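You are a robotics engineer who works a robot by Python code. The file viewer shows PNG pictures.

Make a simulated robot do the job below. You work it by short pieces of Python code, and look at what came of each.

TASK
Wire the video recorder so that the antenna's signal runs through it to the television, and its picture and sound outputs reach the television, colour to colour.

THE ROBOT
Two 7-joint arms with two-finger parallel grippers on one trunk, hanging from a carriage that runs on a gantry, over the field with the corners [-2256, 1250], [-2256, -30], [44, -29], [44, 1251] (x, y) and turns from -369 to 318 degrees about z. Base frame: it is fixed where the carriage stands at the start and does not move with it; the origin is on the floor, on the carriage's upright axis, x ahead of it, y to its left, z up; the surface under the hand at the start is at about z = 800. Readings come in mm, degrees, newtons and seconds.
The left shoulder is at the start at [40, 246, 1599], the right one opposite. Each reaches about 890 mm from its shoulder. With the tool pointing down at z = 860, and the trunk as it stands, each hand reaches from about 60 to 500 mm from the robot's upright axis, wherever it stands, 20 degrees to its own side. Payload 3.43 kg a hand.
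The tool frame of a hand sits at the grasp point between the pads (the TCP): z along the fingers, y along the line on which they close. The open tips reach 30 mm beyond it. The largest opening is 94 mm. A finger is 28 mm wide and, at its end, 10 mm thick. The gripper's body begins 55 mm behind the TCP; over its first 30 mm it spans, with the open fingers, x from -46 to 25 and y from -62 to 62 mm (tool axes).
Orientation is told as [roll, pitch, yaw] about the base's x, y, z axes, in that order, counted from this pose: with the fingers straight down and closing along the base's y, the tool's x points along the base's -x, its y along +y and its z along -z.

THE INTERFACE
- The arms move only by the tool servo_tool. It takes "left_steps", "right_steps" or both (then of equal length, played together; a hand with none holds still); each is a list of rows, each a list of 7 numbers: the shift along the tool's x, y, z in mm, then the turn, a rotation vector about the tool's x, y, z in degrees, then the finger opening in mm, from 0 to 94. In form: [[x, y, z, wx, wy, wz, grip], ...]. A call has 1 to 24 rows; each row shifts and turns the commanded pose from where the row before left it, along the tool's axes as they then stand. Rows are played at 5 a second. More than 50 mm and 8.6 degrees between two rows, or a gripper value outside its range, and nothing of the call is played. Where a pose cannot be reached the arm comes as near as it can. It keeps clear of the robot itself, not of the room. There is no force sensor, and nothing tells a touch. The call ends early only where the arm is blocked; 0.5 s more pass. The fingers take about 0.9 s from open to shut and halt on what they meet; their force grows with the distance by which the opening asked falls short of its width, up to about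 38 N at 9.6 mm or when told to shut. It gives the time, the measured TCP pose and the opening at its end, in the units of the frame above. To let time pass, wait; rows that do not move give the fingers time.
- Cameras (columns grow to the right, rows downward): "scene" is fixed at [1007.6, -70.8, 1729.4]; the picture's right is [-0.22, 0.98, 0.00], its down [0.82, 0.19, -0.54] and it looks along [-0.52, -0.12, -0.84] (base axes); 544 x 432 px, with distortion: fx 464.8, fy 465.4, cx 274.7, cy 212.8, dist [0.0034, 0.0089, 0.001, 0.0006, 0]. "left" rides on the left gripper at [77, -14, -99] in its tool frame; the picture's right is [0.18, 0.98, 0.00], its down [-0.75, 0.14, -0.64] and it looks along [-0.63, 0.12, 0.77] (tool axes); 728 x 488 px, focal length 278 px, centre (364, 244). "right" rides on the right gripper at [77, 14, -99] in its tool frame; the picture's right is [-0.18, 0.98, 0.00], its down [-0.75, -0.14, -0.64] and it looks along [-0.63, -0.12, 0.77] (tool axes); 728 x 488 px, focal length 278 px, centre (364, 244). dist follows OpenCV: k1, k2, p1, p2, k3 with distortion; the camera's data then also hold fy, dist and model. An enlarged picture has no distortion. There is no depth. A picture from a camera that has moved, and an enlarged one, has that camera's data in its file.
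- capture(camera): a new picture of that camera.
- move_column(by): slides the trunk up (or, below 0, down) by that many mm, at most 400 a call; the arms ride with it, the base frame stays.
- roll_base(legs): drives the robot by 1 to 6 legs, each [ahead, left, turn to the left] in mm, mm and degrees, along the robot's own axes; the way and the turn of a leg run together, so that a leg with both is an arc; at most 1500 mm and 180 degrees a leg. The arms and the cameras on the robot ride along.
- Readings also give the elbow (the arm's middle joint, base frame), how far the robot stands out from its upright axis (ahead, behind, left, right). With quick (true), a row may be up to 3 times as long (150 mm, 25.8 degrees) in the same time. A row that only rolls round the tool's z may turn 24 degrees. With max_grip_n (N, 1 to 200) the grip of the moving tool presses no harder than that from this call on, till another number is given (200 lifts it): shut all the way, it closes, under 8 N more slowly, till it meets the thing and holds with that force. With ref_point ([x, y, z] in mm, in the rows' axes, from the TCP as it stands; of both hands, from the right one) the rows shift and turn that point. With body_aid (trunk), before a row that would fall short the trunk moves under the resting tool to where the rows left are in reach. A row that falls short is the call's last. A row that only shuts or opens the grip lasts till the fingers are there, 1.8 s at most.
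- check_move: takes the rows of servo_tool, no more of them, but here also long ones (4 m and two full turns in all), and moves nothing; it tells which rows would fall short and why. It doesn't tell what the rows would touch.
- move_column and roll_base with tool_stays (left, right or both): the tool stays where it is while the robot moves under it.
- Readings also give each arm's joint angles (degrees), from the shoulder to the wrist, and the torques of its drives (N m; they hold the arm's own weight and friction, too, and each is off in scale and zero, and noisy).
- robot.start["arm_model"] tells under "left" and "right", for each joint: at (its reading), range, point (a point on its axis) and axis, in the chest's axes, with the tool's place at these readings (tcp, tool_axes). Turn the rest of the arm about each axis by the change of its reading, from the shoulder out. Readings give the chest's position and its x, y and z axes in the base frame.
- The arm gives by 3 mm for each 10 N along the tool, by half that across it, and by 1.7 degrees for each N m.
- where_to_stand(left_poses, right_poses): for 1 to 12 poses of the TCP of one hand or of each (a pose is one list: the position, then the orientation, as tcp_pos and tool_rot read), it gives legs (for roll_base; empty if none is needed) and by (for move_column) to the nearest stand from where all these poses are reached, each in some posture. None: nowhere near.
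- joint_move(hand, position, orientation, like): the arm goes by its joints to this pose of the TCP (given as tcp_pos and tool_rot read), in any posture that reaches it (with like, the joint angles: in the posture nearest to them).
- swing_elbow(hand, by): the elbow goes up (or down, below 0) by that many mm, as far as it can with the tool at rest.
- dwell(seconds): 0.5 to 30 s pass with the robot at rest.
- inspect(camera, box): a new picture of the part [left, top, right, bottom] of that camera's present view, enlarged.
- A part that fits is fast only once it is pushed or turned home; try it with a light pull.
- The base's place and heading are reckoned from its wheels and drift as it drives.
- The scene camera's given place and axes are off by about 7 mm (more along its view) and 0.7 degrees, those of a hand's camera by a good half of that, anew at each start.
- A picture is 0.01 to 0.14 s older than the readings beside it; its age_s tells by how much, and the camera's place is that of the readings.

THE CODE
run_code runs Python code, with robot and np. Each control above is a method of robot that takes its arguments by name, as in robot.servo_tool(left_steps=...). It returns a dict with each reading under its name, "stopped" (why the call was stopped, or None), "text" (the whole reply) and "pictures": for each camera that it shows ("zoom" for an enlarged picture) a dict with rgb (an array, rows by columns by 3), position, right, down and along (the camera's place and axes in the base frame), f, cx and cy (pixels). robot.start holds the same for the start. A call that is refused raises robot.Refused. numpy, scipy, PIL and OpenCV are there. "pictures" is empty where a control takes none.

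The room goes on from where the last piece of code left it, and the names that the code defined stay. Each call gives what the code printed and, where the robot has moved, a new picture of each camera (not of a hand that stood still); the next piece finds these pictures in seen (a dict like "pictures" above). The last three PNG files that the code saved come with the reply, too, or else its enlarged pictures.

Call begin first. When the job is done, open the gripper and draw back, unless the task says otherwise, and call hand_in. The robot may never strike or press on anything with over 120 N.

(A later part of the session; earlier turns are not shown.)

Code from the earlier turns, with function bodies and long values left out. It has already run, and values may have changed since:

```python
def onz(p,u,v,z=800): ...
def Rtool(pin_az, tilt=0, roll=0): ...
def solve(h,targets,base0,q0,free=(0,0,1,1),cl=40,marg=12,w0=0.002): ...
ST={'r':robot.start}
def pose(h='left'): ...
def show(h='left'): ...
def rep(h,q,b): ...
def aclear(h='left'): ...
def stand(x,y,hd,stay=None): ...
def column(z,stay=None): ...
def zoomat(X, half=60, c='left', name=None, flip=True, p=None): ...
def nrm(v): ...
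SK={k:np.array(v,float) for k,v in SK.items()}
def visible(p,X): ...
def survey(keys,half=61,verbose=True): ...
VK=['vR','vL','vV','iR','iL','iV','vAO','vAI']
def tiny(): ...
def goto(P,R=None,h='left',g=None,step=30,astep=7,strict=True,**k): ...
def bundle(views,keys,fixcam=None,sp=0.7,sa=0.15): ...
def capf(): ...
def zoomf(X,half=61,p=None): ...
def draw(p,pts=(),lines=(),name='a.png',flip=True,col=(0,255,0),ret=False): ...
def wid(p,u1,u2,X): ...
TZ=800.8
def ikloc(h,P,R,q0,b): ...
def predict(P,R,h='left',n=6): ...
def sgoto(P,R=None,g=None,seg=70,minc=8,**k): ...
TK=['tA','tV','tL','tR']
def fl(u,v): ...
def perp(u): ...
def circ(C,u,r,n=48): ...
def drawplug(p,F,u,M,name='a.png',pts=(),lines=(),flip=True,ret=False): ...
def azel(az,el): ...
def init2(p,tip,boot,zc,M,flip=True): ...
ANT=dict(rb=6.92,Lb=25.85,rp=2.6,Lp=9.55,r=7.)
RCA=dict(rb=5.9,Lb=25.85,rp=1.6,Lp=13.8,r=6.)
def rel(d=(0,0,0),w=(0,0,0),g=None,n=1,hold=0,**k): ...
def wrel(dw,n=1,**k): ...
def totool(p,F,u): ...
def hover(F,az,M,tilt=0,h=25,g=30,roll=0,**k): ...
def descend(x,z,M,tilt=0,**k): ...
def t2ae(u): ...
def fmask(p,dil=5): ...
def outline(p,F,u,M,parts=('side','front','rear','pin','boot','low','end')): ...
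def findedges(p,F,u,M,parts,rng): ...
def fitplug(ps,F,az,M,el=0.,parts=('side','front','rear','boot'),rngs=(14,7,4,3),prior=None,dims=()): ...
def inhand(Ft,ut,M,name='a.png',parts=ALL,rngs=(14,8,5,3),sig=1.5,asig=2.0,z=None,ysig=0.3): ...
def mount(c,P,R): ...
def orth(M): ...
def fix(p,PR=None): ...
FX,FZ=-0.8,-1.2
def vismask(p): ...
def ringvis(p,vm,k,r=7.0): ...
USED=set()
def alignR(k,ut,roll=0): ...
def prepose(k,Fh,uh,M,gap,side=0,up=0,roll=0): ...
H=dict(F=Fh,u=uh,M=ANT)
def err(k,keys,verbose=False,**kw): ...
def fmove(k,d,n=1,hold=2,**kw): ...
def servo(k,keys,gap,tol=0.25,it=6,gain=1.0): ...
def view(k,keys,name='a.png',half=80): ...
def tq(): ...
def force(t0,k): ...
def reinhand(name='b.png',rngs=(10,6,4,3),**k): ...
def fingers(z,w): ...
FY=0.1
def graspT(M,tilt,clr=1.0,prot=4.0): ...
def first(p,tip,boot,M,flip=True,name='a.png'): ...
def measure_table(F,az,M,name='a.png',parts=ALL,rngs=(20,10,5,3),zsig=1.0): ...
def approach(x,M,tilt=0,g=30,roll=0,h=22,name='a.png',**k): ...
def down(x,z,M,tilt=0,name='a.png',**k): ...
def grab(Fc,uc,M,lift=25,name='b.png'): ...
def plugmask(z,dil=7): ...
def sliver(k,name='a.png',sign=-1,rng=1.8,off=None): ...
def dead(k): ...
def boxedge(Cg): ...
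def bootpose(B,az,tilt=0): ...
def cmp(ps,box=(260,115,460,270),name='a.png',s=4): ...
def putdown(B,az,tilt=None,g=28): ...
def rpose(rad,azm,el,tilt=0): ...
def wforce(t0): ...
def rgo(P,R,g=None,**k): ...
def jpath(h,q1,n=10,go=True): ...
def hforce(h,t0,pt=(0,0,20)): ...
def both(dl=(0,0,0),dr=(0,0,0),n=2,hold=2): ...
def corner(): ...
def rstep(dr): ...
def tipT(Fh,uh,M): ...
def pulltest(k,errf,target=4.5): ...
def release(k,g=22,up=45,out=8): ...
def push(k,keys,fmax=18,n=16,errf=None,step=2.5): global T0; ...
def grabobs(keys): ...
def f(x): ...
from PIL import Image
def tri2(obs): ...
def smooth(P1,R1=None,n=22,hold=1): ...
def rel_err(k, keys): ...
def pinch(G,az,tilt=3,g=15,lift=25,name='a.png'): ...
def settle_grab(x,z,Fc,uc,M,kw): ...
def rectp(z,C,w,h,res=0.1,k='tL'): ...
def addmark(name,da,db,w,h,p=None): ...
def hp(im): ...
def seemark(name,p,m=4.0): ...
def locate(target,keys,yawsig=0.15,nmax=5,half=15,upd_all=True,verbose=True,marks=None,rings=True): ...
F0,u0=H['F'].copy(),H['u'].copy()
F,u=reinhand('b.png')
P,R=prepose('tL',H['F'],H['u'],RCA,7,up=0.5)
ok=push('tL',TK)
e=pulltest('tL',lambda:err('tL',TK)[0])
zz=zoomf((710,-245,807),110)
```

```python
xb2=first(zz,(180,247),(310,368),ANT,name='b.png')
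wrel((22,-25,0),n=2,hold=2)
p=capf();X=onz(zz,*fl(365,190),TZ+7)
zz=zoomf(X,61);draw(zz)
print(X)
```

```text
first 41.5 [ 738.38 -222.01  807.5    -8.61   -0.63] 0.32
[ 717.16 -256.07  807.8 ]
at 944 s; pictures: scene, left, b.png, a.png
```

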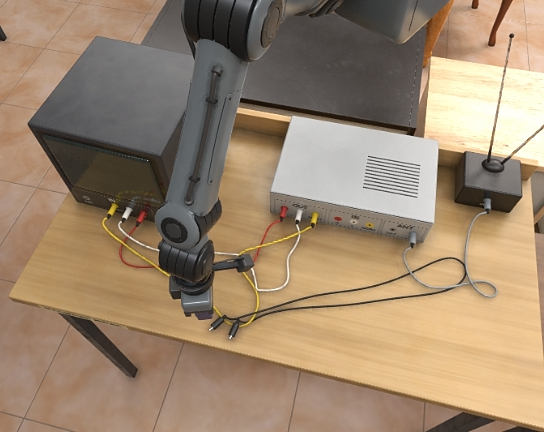

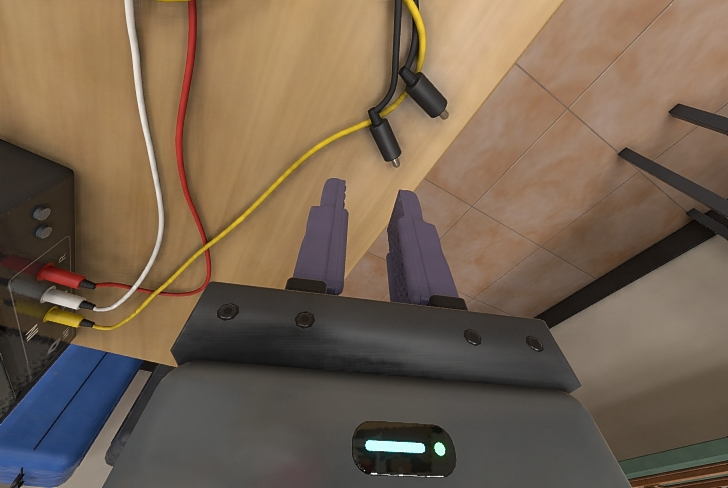

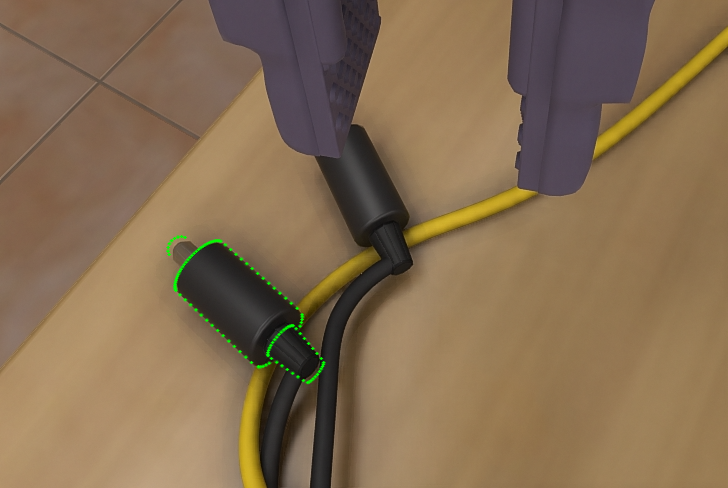

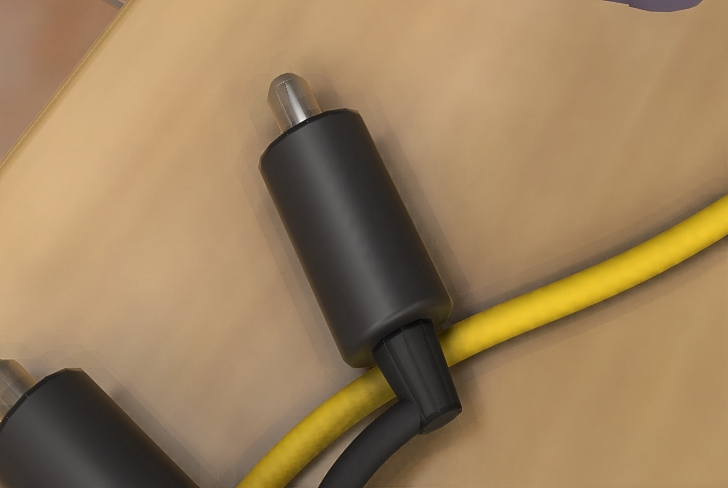

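```python
xb1=first(zz,(285,75),(442,422),ANT,name='a.png')
kr=dict(tilt=8,prot=2.0,clr=0.8)
Ft,ut=graspT(ANT,8,prot=2.0,clr=0.8)
Rg=Rtool(xb1[3],8);Pg=xb1[:3]-Rg@Ft
Pi,Ri=prepose('vAO',Ft,ut,ANT,-10)
print('now',predict(Pg,Rg))
for hd,ch in [(-90,1300),(-80,1350),(-70,1420),(-90,1420)]:
    c,q,b=solve('left',[(Pg,Rg),(Pi,Ri)],[40,-26,hd,ch],[[20,110,-120,90,10,20,140],[20,110,-130,120,10,-10,20]],free=(0,0,0,0))
    print(hd,ch,round(c,2));print('  ',rep('left',q[0],b));print('  ',rep('left',q[1],b))
show('right')
```

```text
first 45.5 [ 729.81 -263.33  807.41  -32.14   -0.31] 0.26
now ((164, 'table'), array([  50.79,  120.84, -137.07,   94.27,   -3.78,    7.69,  151.31]), np.float64(0.00032713825512627876))
-90 1300 0.01
   q=[ 20.  99. -74.  93. -32.  -1. 147.] elb=[ 626.  -67. 1322.] armclear table 164
   q=[  13.  105. -132.  132.   26.  -15.  -22.] elb=[ 619.  -30. 1361.] armclear vcr 114
-80 1350 0.02
   q=[ 27.  79. -65.  80. -46.  -9. 134.] elb=[ 621.  -18. 1275.] armclear table 164
   q=[  23.  102. -121.  128.    6.  -19.  -18.] elb=[ 616.   67. 1384.] armclear vcr 114
-70 1420 0.02
   q=[  63.   56. -116.   61.  -34.    1.  141.] elb=[ 596.  -62. 1309.] armclear table 164
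   q=[  33.   89. -118.  117.   -8.  -20.  -15.] elb=[ 605.  129. 1382.] armclear vcr 114
-90 1420 0.01
   q=[  40.   80. -106.   74.  -20.    1.  148.] elb=[ 615. -115. 1348.] armclear table 164
   q=[  15.   82. -134.  112.   31.  -19.   -9.] elb=[ 618.  -64. 1346.] armclear vcr 114
t 943.6 right [-741.9, -463.0, 1510.3] [-121.1, -67.9, -20.0] open 0.0 q [-33.7, 140.1, 27.2, 74.1, -11.6, -32.9, 115.3] elb [-461.4, -11.6, 1484.7] base [  39.4  -25.7 -116.9 1278. ]
at 944 s; pictures: a.png
```

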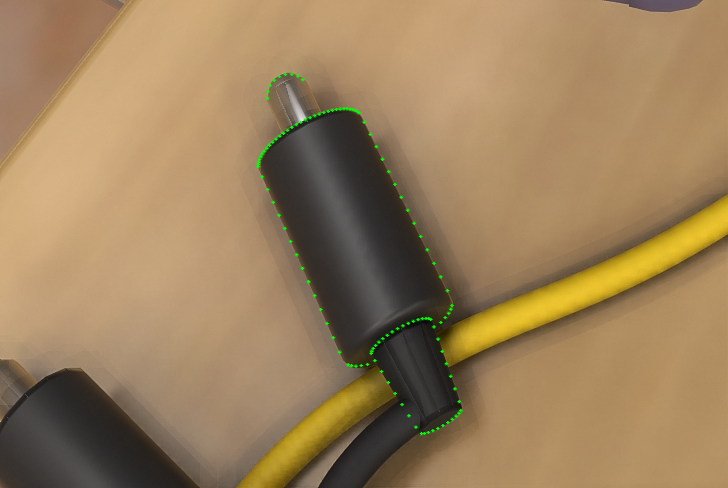

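```python
sgoto((715,-262,905),Rtool(-45,5),g=24)
column(1420,'left')
stand(40,-26,-85,'left')
rel(hold=2);show('left')
p=capf();Fc=p['R']@np.array([0,0,0.])
zz=zoomf(xb1[:3]-azel(xb1[3],0)*15,61);draw(zz,pts=[xb1[:3]])
```

```text
left hand out of reach, approached as far as the arm can: row 1

t 952.6 left [718.7, -252.7, 905.8] [0.2, -5.0, -44.1] open 23.5 q [51.0, 89.5, -91.9, 85.2, -45.3, -0.4, 127.0] elb [629.5, -34.3, 1358.7] base [  39.   -26.5  -84.  1379. ]
at 953 s; pictures: scene, right, left, a.png
```

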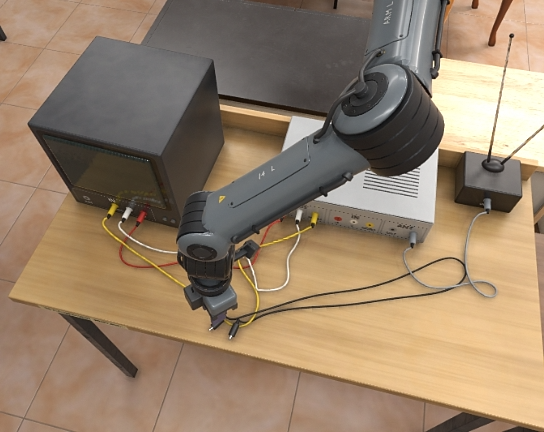

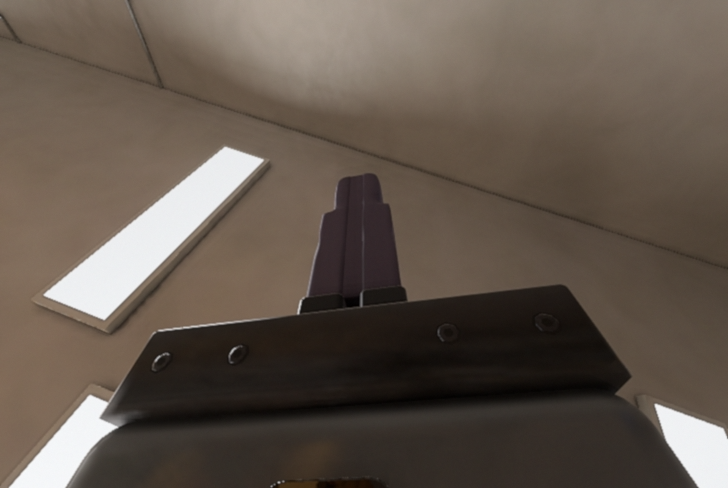

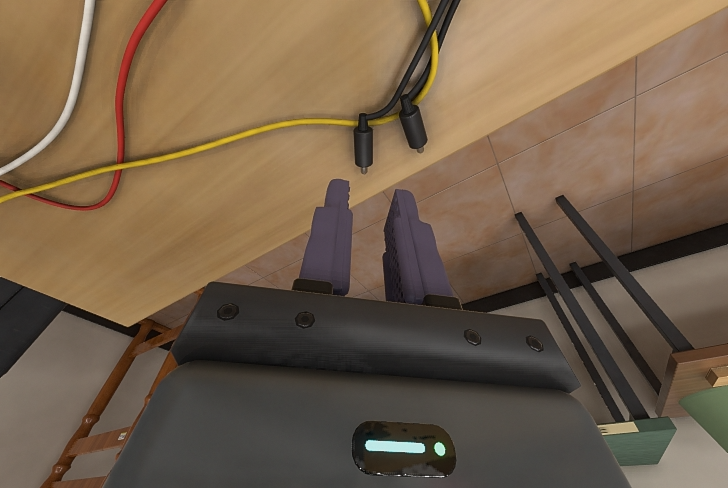

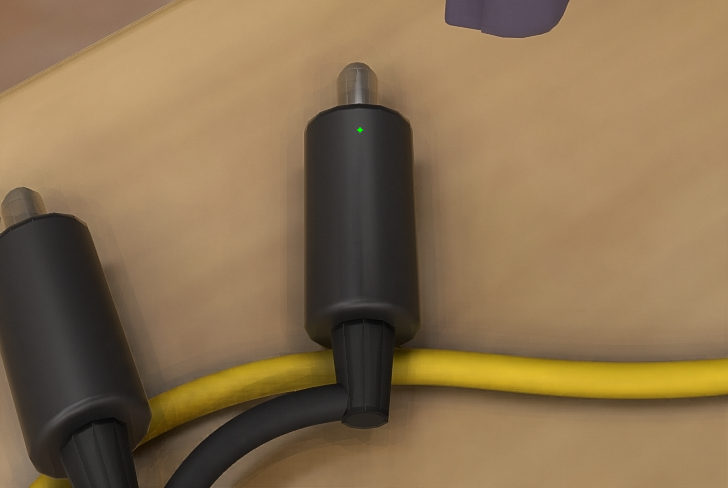

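```python
x,z=measure_table(xb1[:3],xb1[3],ANT,None)
k1=dict(tilt=8,prot=-4,clr=0.8)
x,z=approach(x,ANT,g=23,name=None,**k1)
x,z,Fc,uc=down(x,z,ANT,**k1)
show('left')
```

```text
plug [ 729.54 -262.83  807.73  -32.17   -0.52] sd [0.12 0.08 0.24] med 0.34
plug [ 728.67 -263.15  807.2   -32.15   -0.13] sd [0.15 0.07 0.18] med 0.41
{} [ 45.8  83.7 -94.2  80.8 -36.5  -3.6 140.4]
 to go [  1.55   0.02 -21.67] yaw err 0.02
plug [ 730.42 -263.07  807.4   -32.24   -0.47] sd [0.15 0.07 0.16] med 0.47
 to go [-1.68  0.27 -5.3 ] yaw err -0.09
plug [ 729.55 -262.89  806.47  -32.17   -1.32] sd [0.15 0.07 0.16] med 0.46
 at grasp [-12.53   0.95  26.86] want [-11.16   0.1   25.96] world [ 1.71 -0.07 -0.7 ]
t 955.9 left [715.2, -254.5, 831.2] [-0.1, -7.9, -32.1] open 23.5 q [43.8, 80.8, -94.8, 77.4, -34.1, -2.9, 140.5] elb [624.5, -62.3, 1314.8] base [  39.   -26.5  -84.  1379. ]
at 956 s; pictures: scene, left, a.png
```

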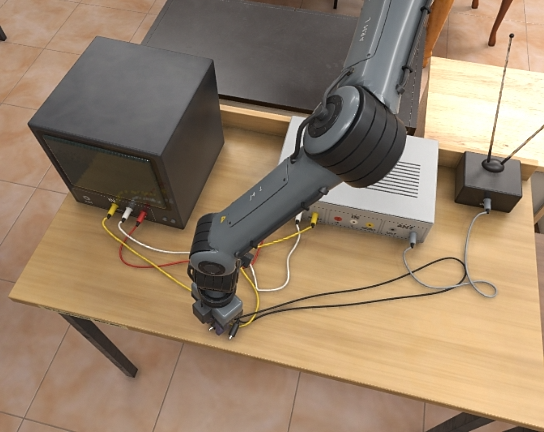

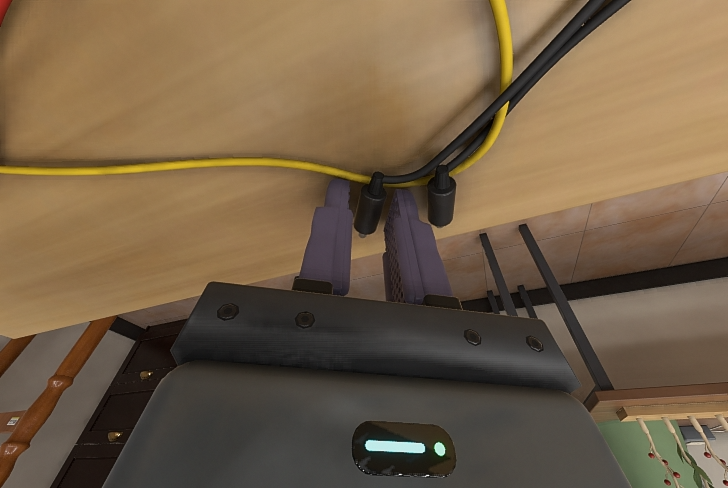

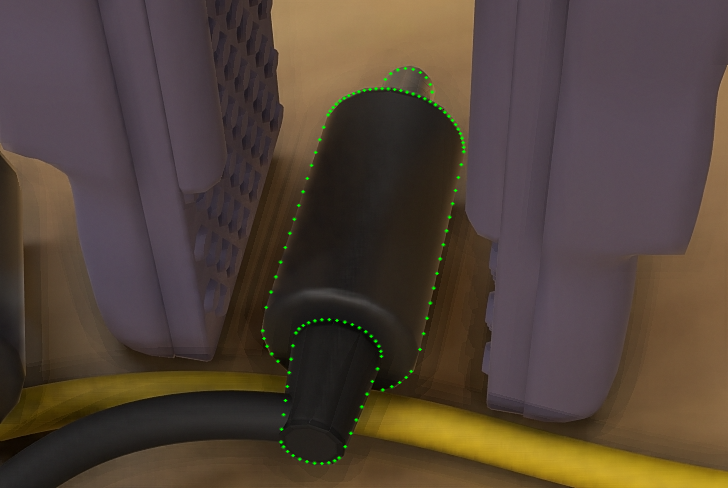

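```python
Ft,ut=graspT(ANT,8,prot=2.0,clr=0.8)
d=z['R']@(Fc-Ft);d[2]=-0.4;print(d)
wrel(d,n=3,hold=2)
x,z=measure_table(x[:3],x[3],ANT,'a.png',rngs=(18,9,5,3),zsig=1.5);Fc,uc=totool(z,x[:3],azel(x[3],x[4]));print(Fc,Ft,uc)
```

```text
[-3.37  3.13 -0.4 ]
plug [ 727.36 -262.53  807.04  -32.78   -0.68] sd [0.17 0.08 0.16] med 0.41
[-14.07  -1.59  26.9 ] [-17.1   0.1  26.8] [-0.99 -0.01  0.15]
at 957 s; pictures: scene, left, a.png
```

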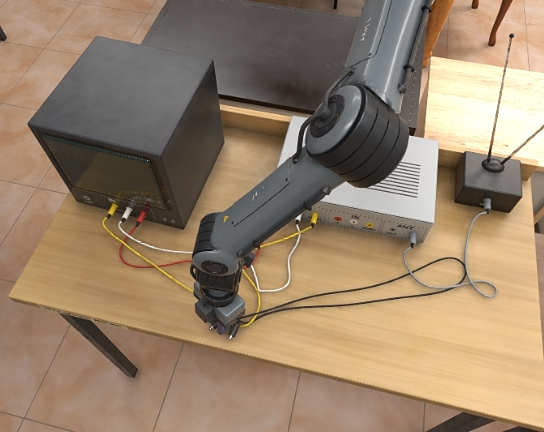

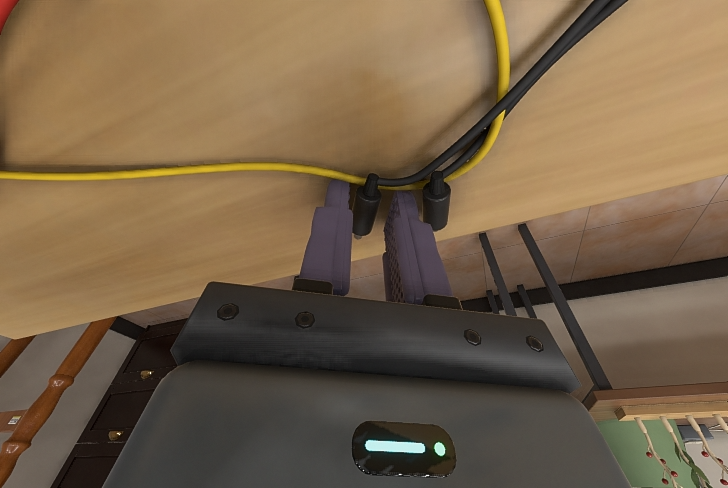

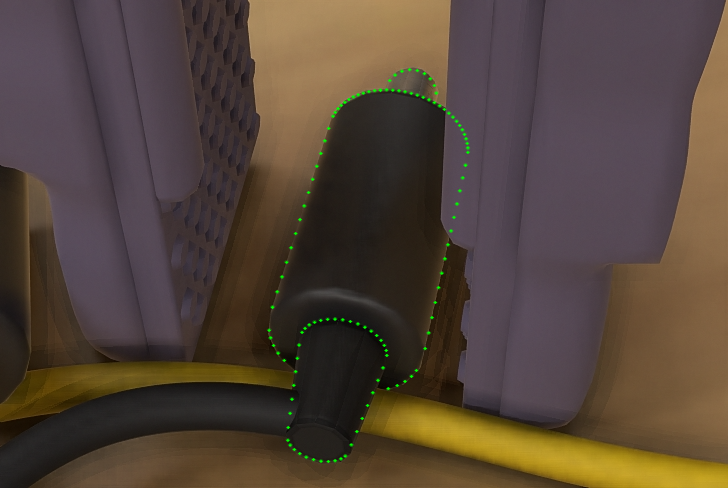

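```python
rel((0.8,-1.5,0),hold=2)
x,z=measure_table(x[:3],x[3],ANT,None,rngs=(18,9,5,3),zsig=1.5);Fc,uc=totool(z,x[:3],azel(x[3],x[4]));print(Fc)
rel(g=0,hold=3);print('opening',ST['r']['left_opening'])
rel((-4,0,-4),n=2)
wrel((0,0,40),n=4,hold=2)
H.update(F=np.array([Fc[0],FY,Fc[2]]),u=nrm([uc[0],0,uc[2]]),M=ANT)
F,u=reinhand('b.png');H.update(F=F,u=nrm([u[0],0,u[2]]))
show('left')
z=zoomat((280,300),120,c='scene',name='z1.png')
```

```text
plug [ 726.64 -262.21  807.08  -32.68   -0.66] sd [0.17 0.08 0.17] med 0.42
[-13.99  -0.92  26.69]
opening 12.5
inhand F [-12.98   0.2   25.83] dF [ 1.01  0.1  -0.86] tilt 9.11 yaw -0.00 sd [0.21 0.09 0.22 0.1  0.25] med 0.53
t 962.1 left [714.3, -255.6, 874.7] [0.0, -7.8, -32.1] open 12.5 q [46.2, 86.5, -91.7, 84.2, -39.5, -4.4, 140.4] elb [627.0, -42.7, 1342.0] base [  39.   -26.5  -84.  1379. ]
at 962 s; pictures: scene, left, b.png, z1.png
```

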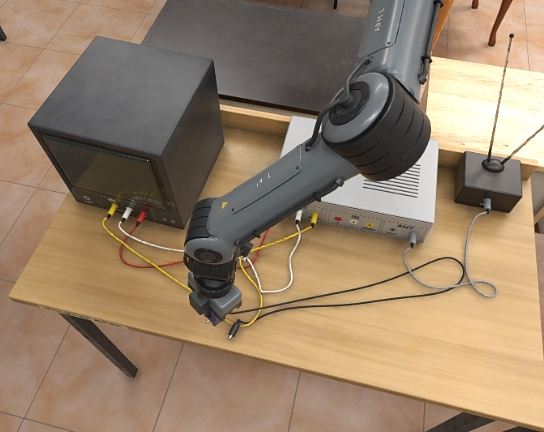

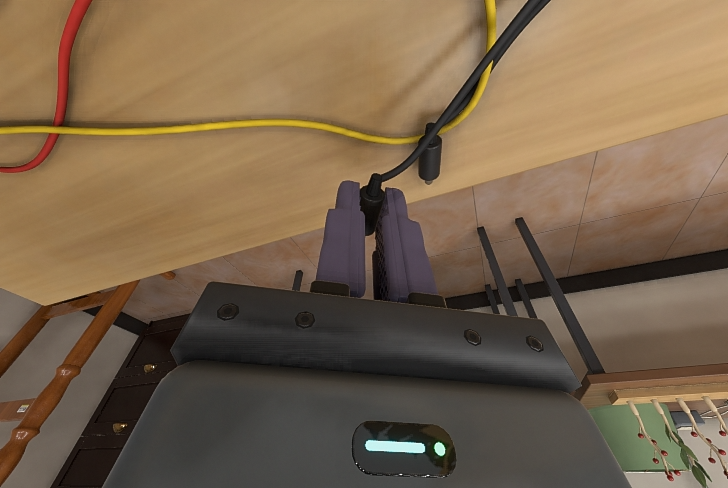

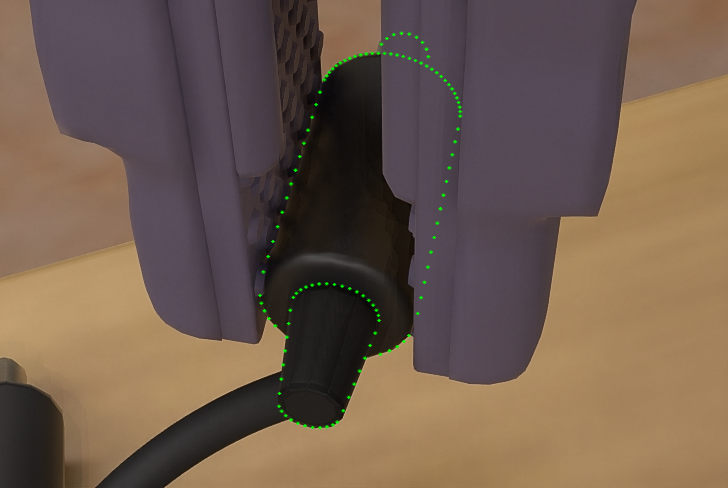

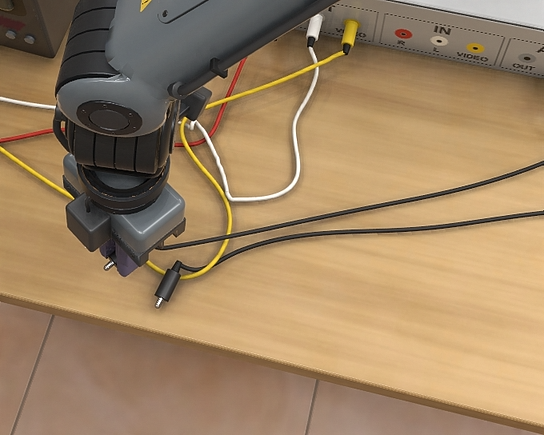

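```python
smooth((640,-150,960),Rtool(-95,8),n=18,hold=0)
smooth((540,0,930),Rtool(-170,8),n=22)
show('left');print(aclear('left'))
locate('vAO',VK)
z=zoomat((380,300),130,c='scene',name='z1.png')
```

```text
left joints allow a turn about the tool's z of: [260.0, -100.0]
left joints allow a turn about the tool's z of: [170.0, -180.0]
t 970.5 left [539.7, 3.1, 931.0] [0.1, -8.2, -170.1] open 12.6 q [25.9, 114.5, -110.6, 124.3, -7.4, -3.9, -2.9] elb [602.2, 52.4, 1475.1] base [  40.2  -25.7  -84.  1377.2]
{}
locate vAO ['vAO', 'iV'] shift [ 0.32 -0.02 -0.02  0.01  0.01] sd [0.54 0.09 0.5 ] rms 0.17
at 971 s; pictures: scene, left, z1.png
```

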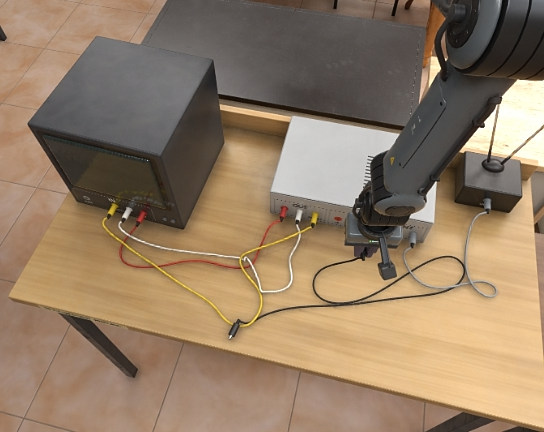

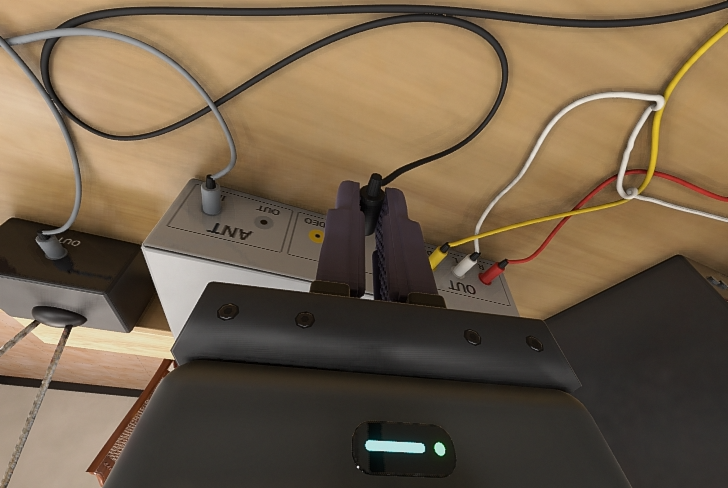

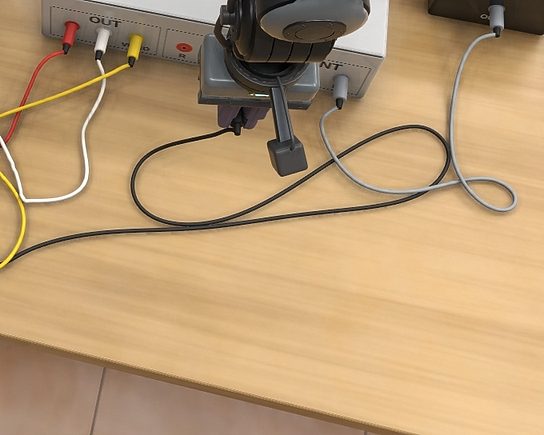

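```python
tilt=np.degrees(np.arctan2(H['u'][2],-H['u'][0]))
goto(*bootpose((540,15,TZ+7+14),-165,tilt),step=10,astep=5);rel(hold=1)
p=capf();zc=(p['P']+p['R']@H['F'])[2];wrel((0,0,TZ+7+0.5-zc),n=3,hold=2)
p=capf();Fw=p['P']+p['R']@H['F'];azw=t2ae(p['R']@H['u'])[0];print(Fw,azw)
rel(g=21,hold=4)
x,z=measure_table(Fw,azw,ANT,'a.png');Fc,uc=totool(z,x[:3],azel(x[3],x[4]));print(Fc,uc)
```

```text
[506.77   5.8  811.41] -165.40543987389242
plug [ 507.74    6.51  813.25 -166.22    0.08] sd [0.3  0.14 0.31] med 0.26
[-12.07   2.62  23.13] [-0.99 -0.02  0.16]
at 976 s; pictures: scene, left, a.png
```

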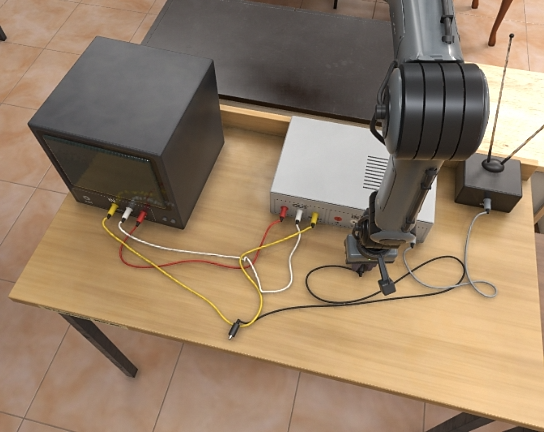

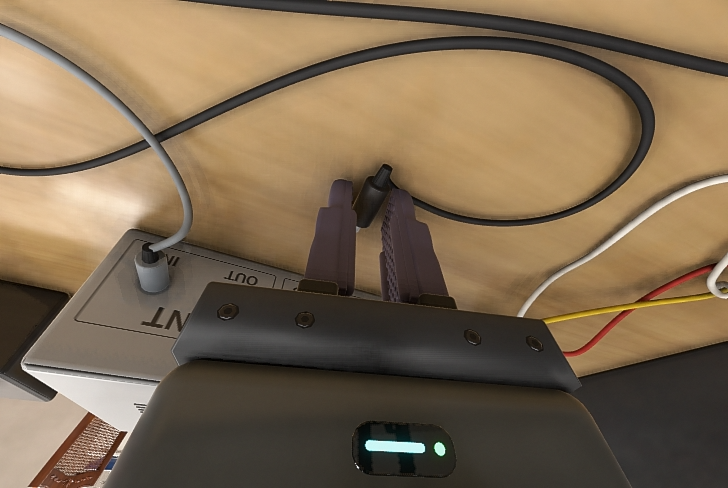

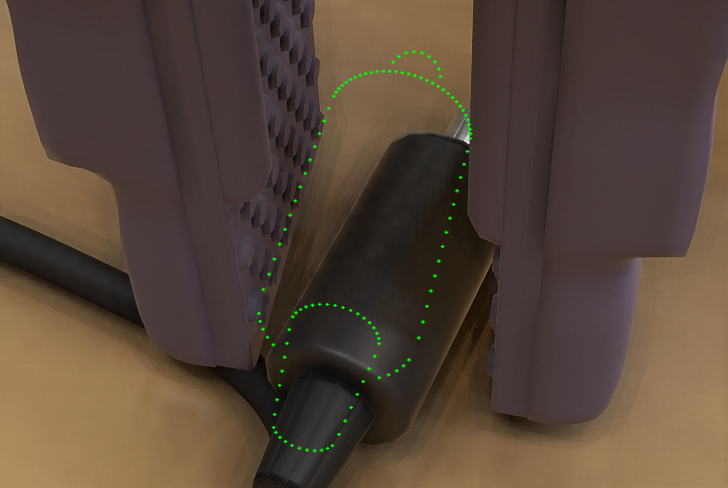

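```python
rel(g=30,hold=1);wrel((0,0,32),n=3,hold=3)
zz=zoomf((520,10,808),80);draw(zz);show('left')
```

```text
t 978.1 left [522.1, 10.9, 863.7] [-0.2, -9.0, -165.3] open 30.3 q [29.3, 101.2, -120.7, 116.2, 1.3, -7.4, 2.8] elb [621.5, 26.6, 1407.1] base [  40.9  -26.3  -84.  1379.6]
at 978 s; pictures: scene, left, a.png
```

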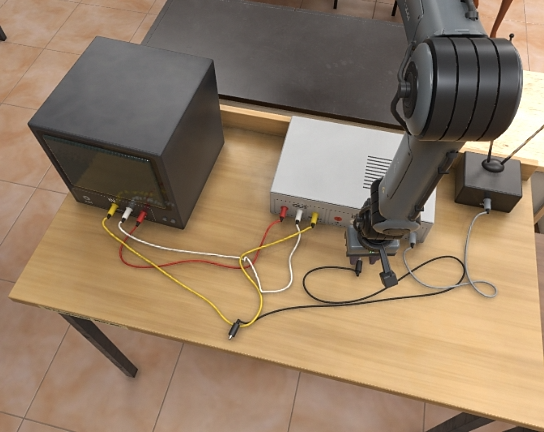

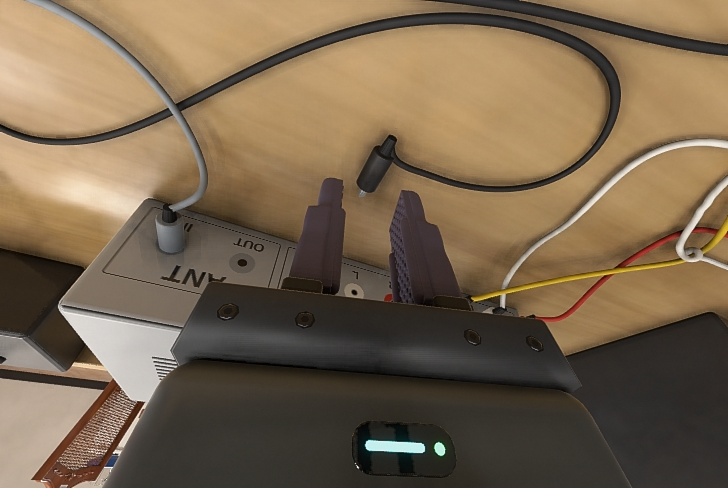

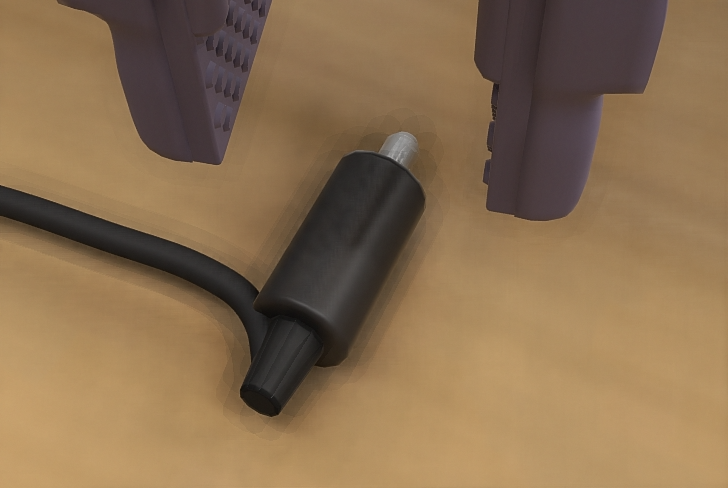

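```python
x=first(zz,(405,135),(260,400),ANT,name='c.png')
k2=dict(tilt=0,prot=-13.5,clr=0.8)
x,z=approach(x,ANT,g=26,name=None,**k2)
x,z,Fc,uc=down(x,z,ANT,**k2)
rel(g=0,hold=3);print('opening',ST['r']['left_opening'])
H.update(F=np.array([Fc[0],FY,Fc[2]]),u=nrm([uc[0],0,uc[2]]),M=ANT)
wrel((0,0,12),n=2,hold=1)
print(x[3]);Pp,Rp=bootpose((520,45,TZ+7+12),125,0);print(Pp,predict(Pp,Rp))
smooth(Pp,Rp,n=16);show('left')
draw(zoomf(Pp-[0,0,24]+[15,-20,0],90),name='b.png')
```

```text
first 45.3 [ 510.17    8.1   807.82 -179.35    0.89] 0.53
plug [ 509.1     6.76  806.18 -179.18    0.78] sd [0.11 0.05 0.17] med 0.74
{'vcr': (121, 42)} [  27.9   97.3 -120.3  119.5    2.3  -23.1   -9.5]
 to go [ -1.45   0.02 -23.03] yaw err -0.05
plug [ 509.96    5.76  807.04 -179.31    1.29] sd [0.14 0.04 0.19] med 0.64
 to go [ 1.33  1.14 -4.43] yaw err -0.19
plug [ 509.76    6.89  806.84 -179.36    1.19] sd [0.14 0.04 0.19] med 0.66
 at grasp [-1.54  0.85 22.9 ] want [-1.3  0.1 22.6] world [-0.23 -0.76 -0.3 ]
opening 12.6
-179.3554455964967
[500.32  73.29 842.66] ((107, 'vcr'), array([  18.98,   92.29, -127.04,  116.29,   19.62,  -22.76,  -70.3 ]), np.float64(0.00030150475621321457))
left joints allow a turn about the tool's z of: [100.0, -240.0]
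t 987.7 left [500.9, 72.0, 842.9] [0.2, 0.0, 124.9] open 12.7 q [16.7, 92.5, -124.8, 116.2, 19.6, -22.3, -70.2] elb [625.3, 5.1, 1362.4] base [  40.9  -26.3  -84.  1379.7]
at 988 s; pictures: scene, left, c.png, a.png, b.png
```

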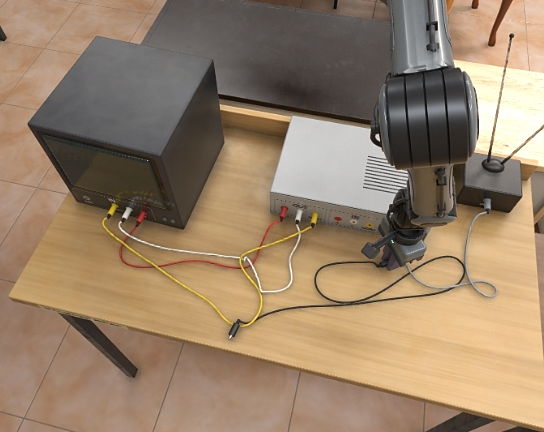

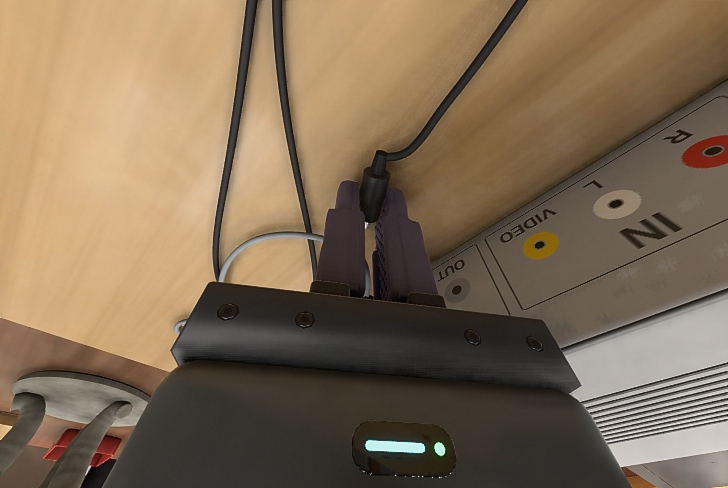

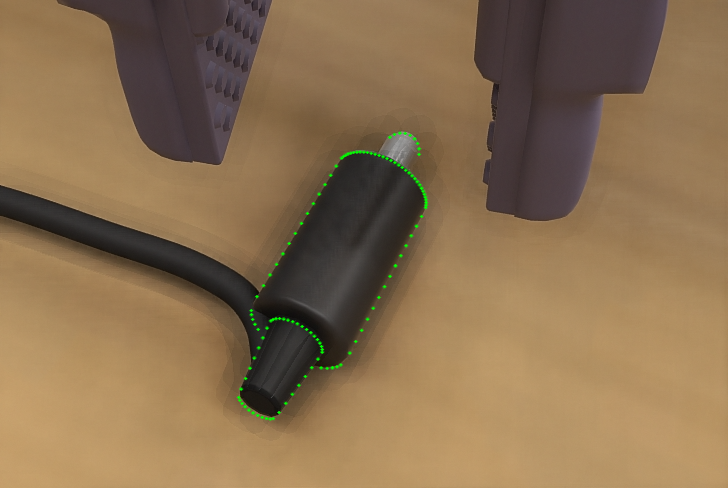

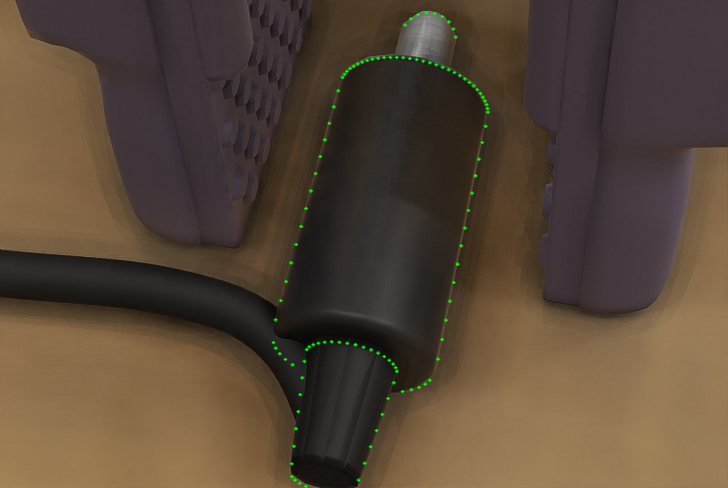

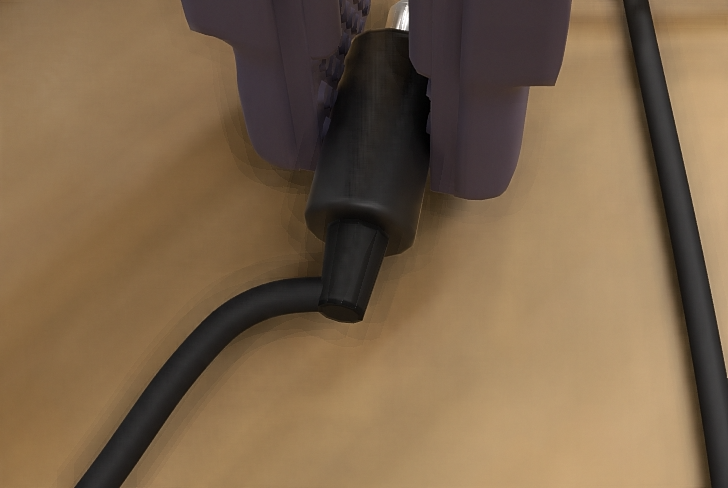

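```python
p=capf();zc=(p['P']+p['R']@H['F'])[2];wrel((0,0,TZ+7+0.3-zc),n=3,hold=2)
p=capf();Fw=p['P']+p['R']@H['F'];azw=t2ae(p['R']@H['u'])[0];print(Fw,azw)
rel(g=24,hold=4);wrel((0,0,22),n=2,hold=2)
x,z=measure_table(Fw,azw,ANT,'a.png')
```

```text
[500.98  73.94 806.83] 124.97048478737847
plug [501.41  73.15 809.47 126.51   0.21] sd [0.17 0.14 0.35] med 0.18
at 991 s; pictures: scene, left, a.png
```

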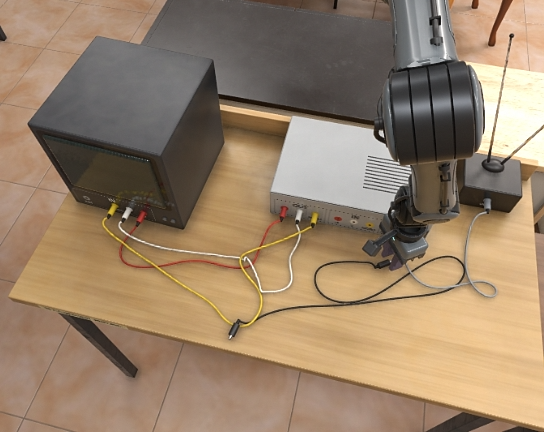

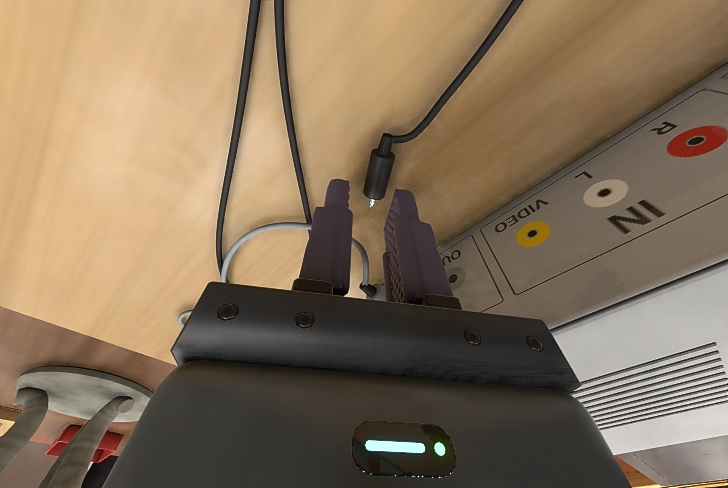

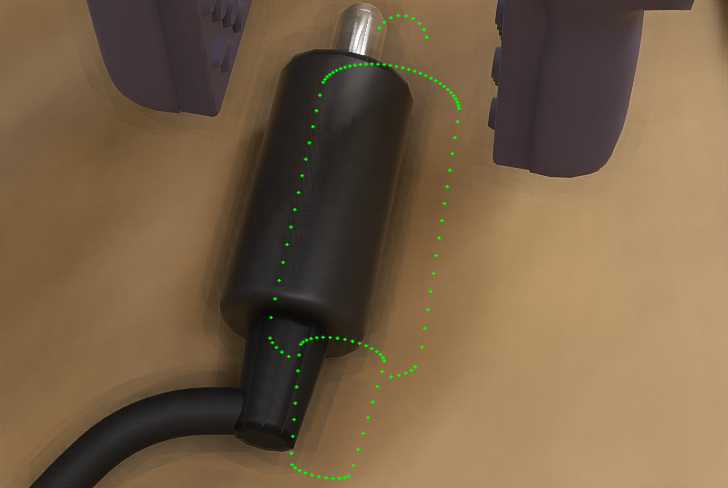

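```python
x=first(z,(360,6),(264,438),ANT,name='c.png')
kr=dict(tilt=8,prot=3.0,clr=0.8)
x,z=approach(x,ANT,g=25,name=None,**kr)
x,z,Fc,uc=down(x,z,ANT,**kr)
settle_grab(x,z,Fc,uc,ANT,kr)
```

```text
first 45.1 [496.51  71.79 807.87 125.13   1.05] 0.84
plug [495.16  72.79 806.41 125.16   0.45] sd [0.14 0.14 0.21] med 0.58
{'vcr': (127, 32)} [  20.7   97.6 -116.5  117.5   -1.6  -17.2  -63.9]
 to go [ -2.2   -0.92 -24.37] yaw err 0.17
plug [495.32  72.74 806.29 124.51  -0.06] sd [0.3  0.32 0.4 ] med 0.23
 to go [-0.87  0.83 -3.22] yaw err -0.47
plug [495.5   73.52 805.84 121.86   0.24] sd [0.26 0.27 0.34] med 0.32
 at grasp [-19.54   0.28  28.61] want [-18.09   0.1   26.94] world [-1.1   1.26 -1.46]
plug [494.87  73.81 805.52 121.88  -0.03] sd [0.28 0.29 0.37] med 0.37
[-20.53   0.38  29.11] [-0.99 -0.05  0.13] [-1.78  2.06 -1.83]
Traceback (most recent call last):
  File "code187", line 5, in <module>
    settle_grab(x,z,Fc,uc,ANT,kr)
    ~~~~~~~~~~~^^^^^^^^^^^^^^^^^^
  File "code169", line 9, in settle_grab
    assert np.linalg.norm(Fc-Ft)<2.0
           ^^^^^^^^^^^^^^^^^^^^^^^^^
AssertionError
at 996 s; pictures: scene, left, c.png, a.png
```

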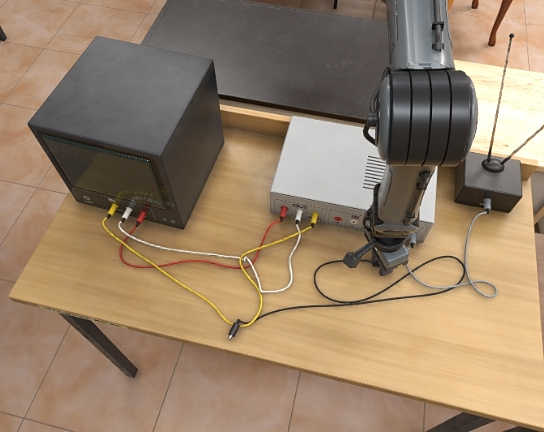

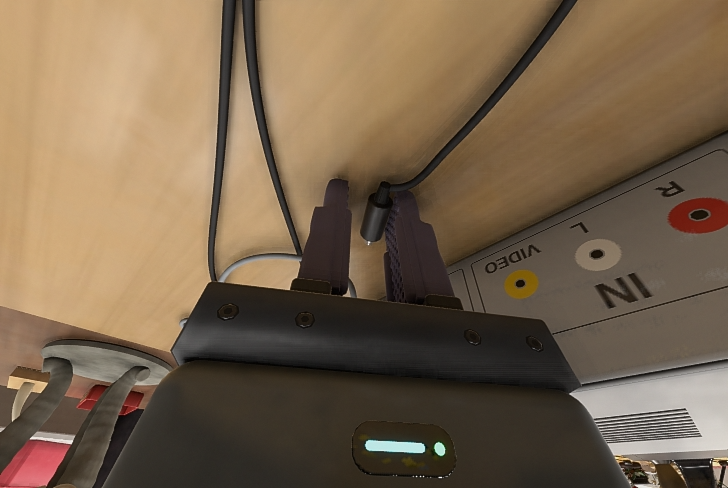

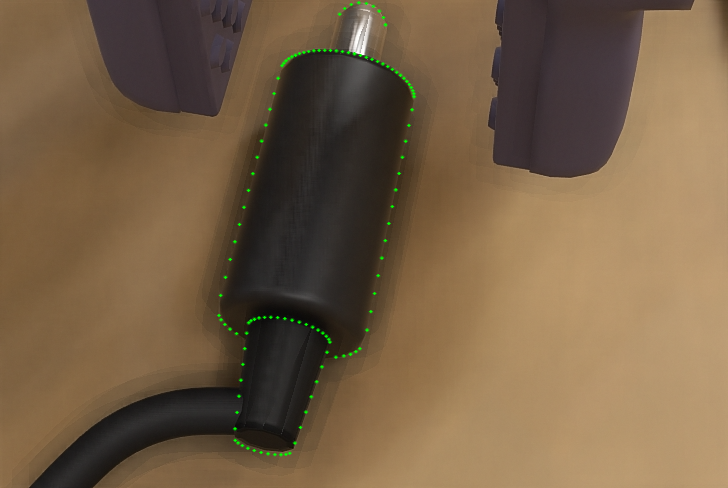

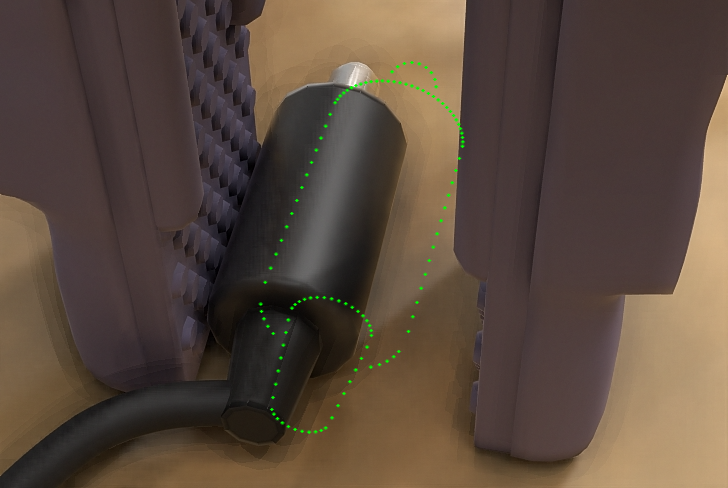

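```python
wrel((0,0,1.5),hold=2)
z=zoomf(x[:3]-azel(x[3],0)*15,61);draw(z,name='a.png');show('left')
P,R=pose();print('lowest finger corner',(P+R@np.array([14+FX,0,30+FZ]))[2]-TZ)
```

```text
t 996.5 left [508.4, 54.3, 832.2] [-0.3, -7.6, 124.9] open 24.6 q [20.0, 93.0, -117.0, 113.8, 0.2, -17.6, -62.5] elb [629.2, 3.3, 1364.3] base [  41.2  -26.5  -84.  1379.6]
lowest finger corner 1.1075994046780124
at 997 s; pictures: scene, a.png
```

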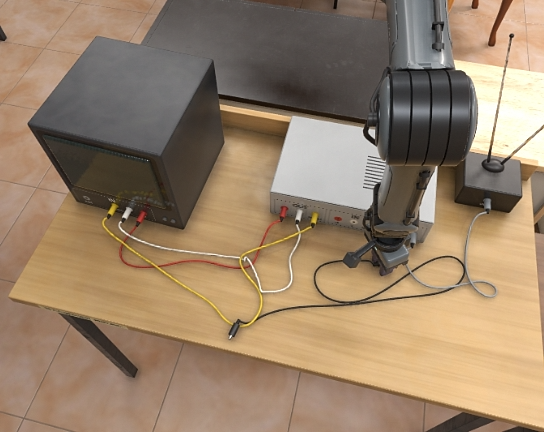

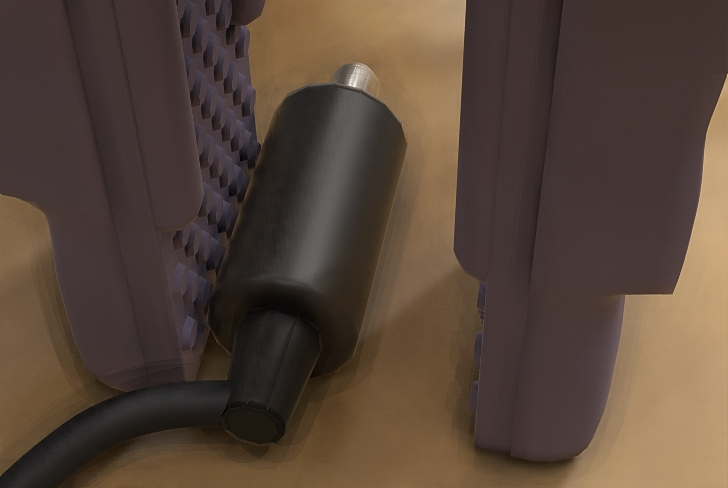

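```python
t0=tq();wrel((0,0,3.0),hold=2);print(force(t0,'vAO'));show('left')
z2=zoomf(x[:3]-azel(x[3],0)*15,61)
x=first(z,(355,66),(254,424),ANT,name=None)
x,z=measure_table(x[:3],x[3],ANT,'a.png',rngs=(18,9,5,3),zsig=1.5);Fc,uc=totool(z,x[:3],azel(x[3],x[4]));print(Fc,uc,graspT(ANT,8,prot=3,clr=0.8)[0])
```

```text
[ 1.43 -1.64  2.8 ]
t 997.2 left [507.7, 55.0, 832.7] [-0.2, -7.9, 125.0] open 24.7 q [20.0, 93.4, -116.8, 114.2, -0.2, -17.6, -62.6] elb [624.6, 5.7, 1367.9] base [  40.9  -26.3  -84.  1379.6]
first 45.7 [492.54  68.01 807.25 124.57   0.65] 0.53
plug [492.54  68.58 805.92 124.8   -0.06] sd [0.15 0.15 0.18] med 0.44
[-16.42   5.29  29.93] [-0.99 -0.    0.14] [-18.09   0.1   26.94]
at 997 s; pictures: scene, a.png
```

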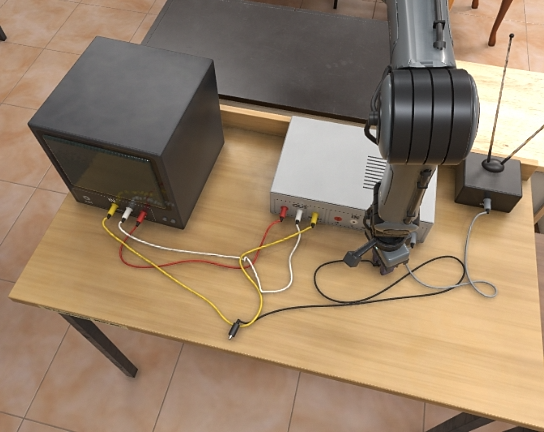

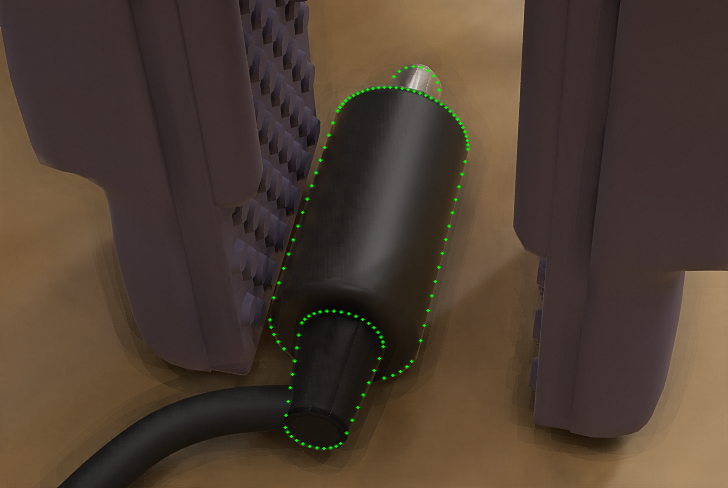

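```python
rel((0.6,4.5,1.8),n=2,hold=1)
x,z=measure_table(x[:3],x[3],ANT,'a.png',rngs=(18,9,5,3),zsig=1.5);Fc,uc=totool(z,x[:3],azel(x[3],x[4]));print(Fc,uc)
assert -20<Fc[0]<-15.5 and Fc[2]<29.5
grab(Fc,uc,ANT)
```

```text
plug [492.18  69.13 806.56 124.99  -0.1 ] sd [0.13 0.15 0.17] med 0.41
[-17.31   0.89  29.09] [-0.99  0.    0.14]
opening 12.5
inhand F [-16.94   0.34  28.26] dF [ 0.38  0.24 -0.83] tilt 8.02 yaw -0.02 sd [0.25 0.25 0.32 0.11 0.4 ] med 0.34
at 1000 s; pictures: scene, left, a.png, b.png
```

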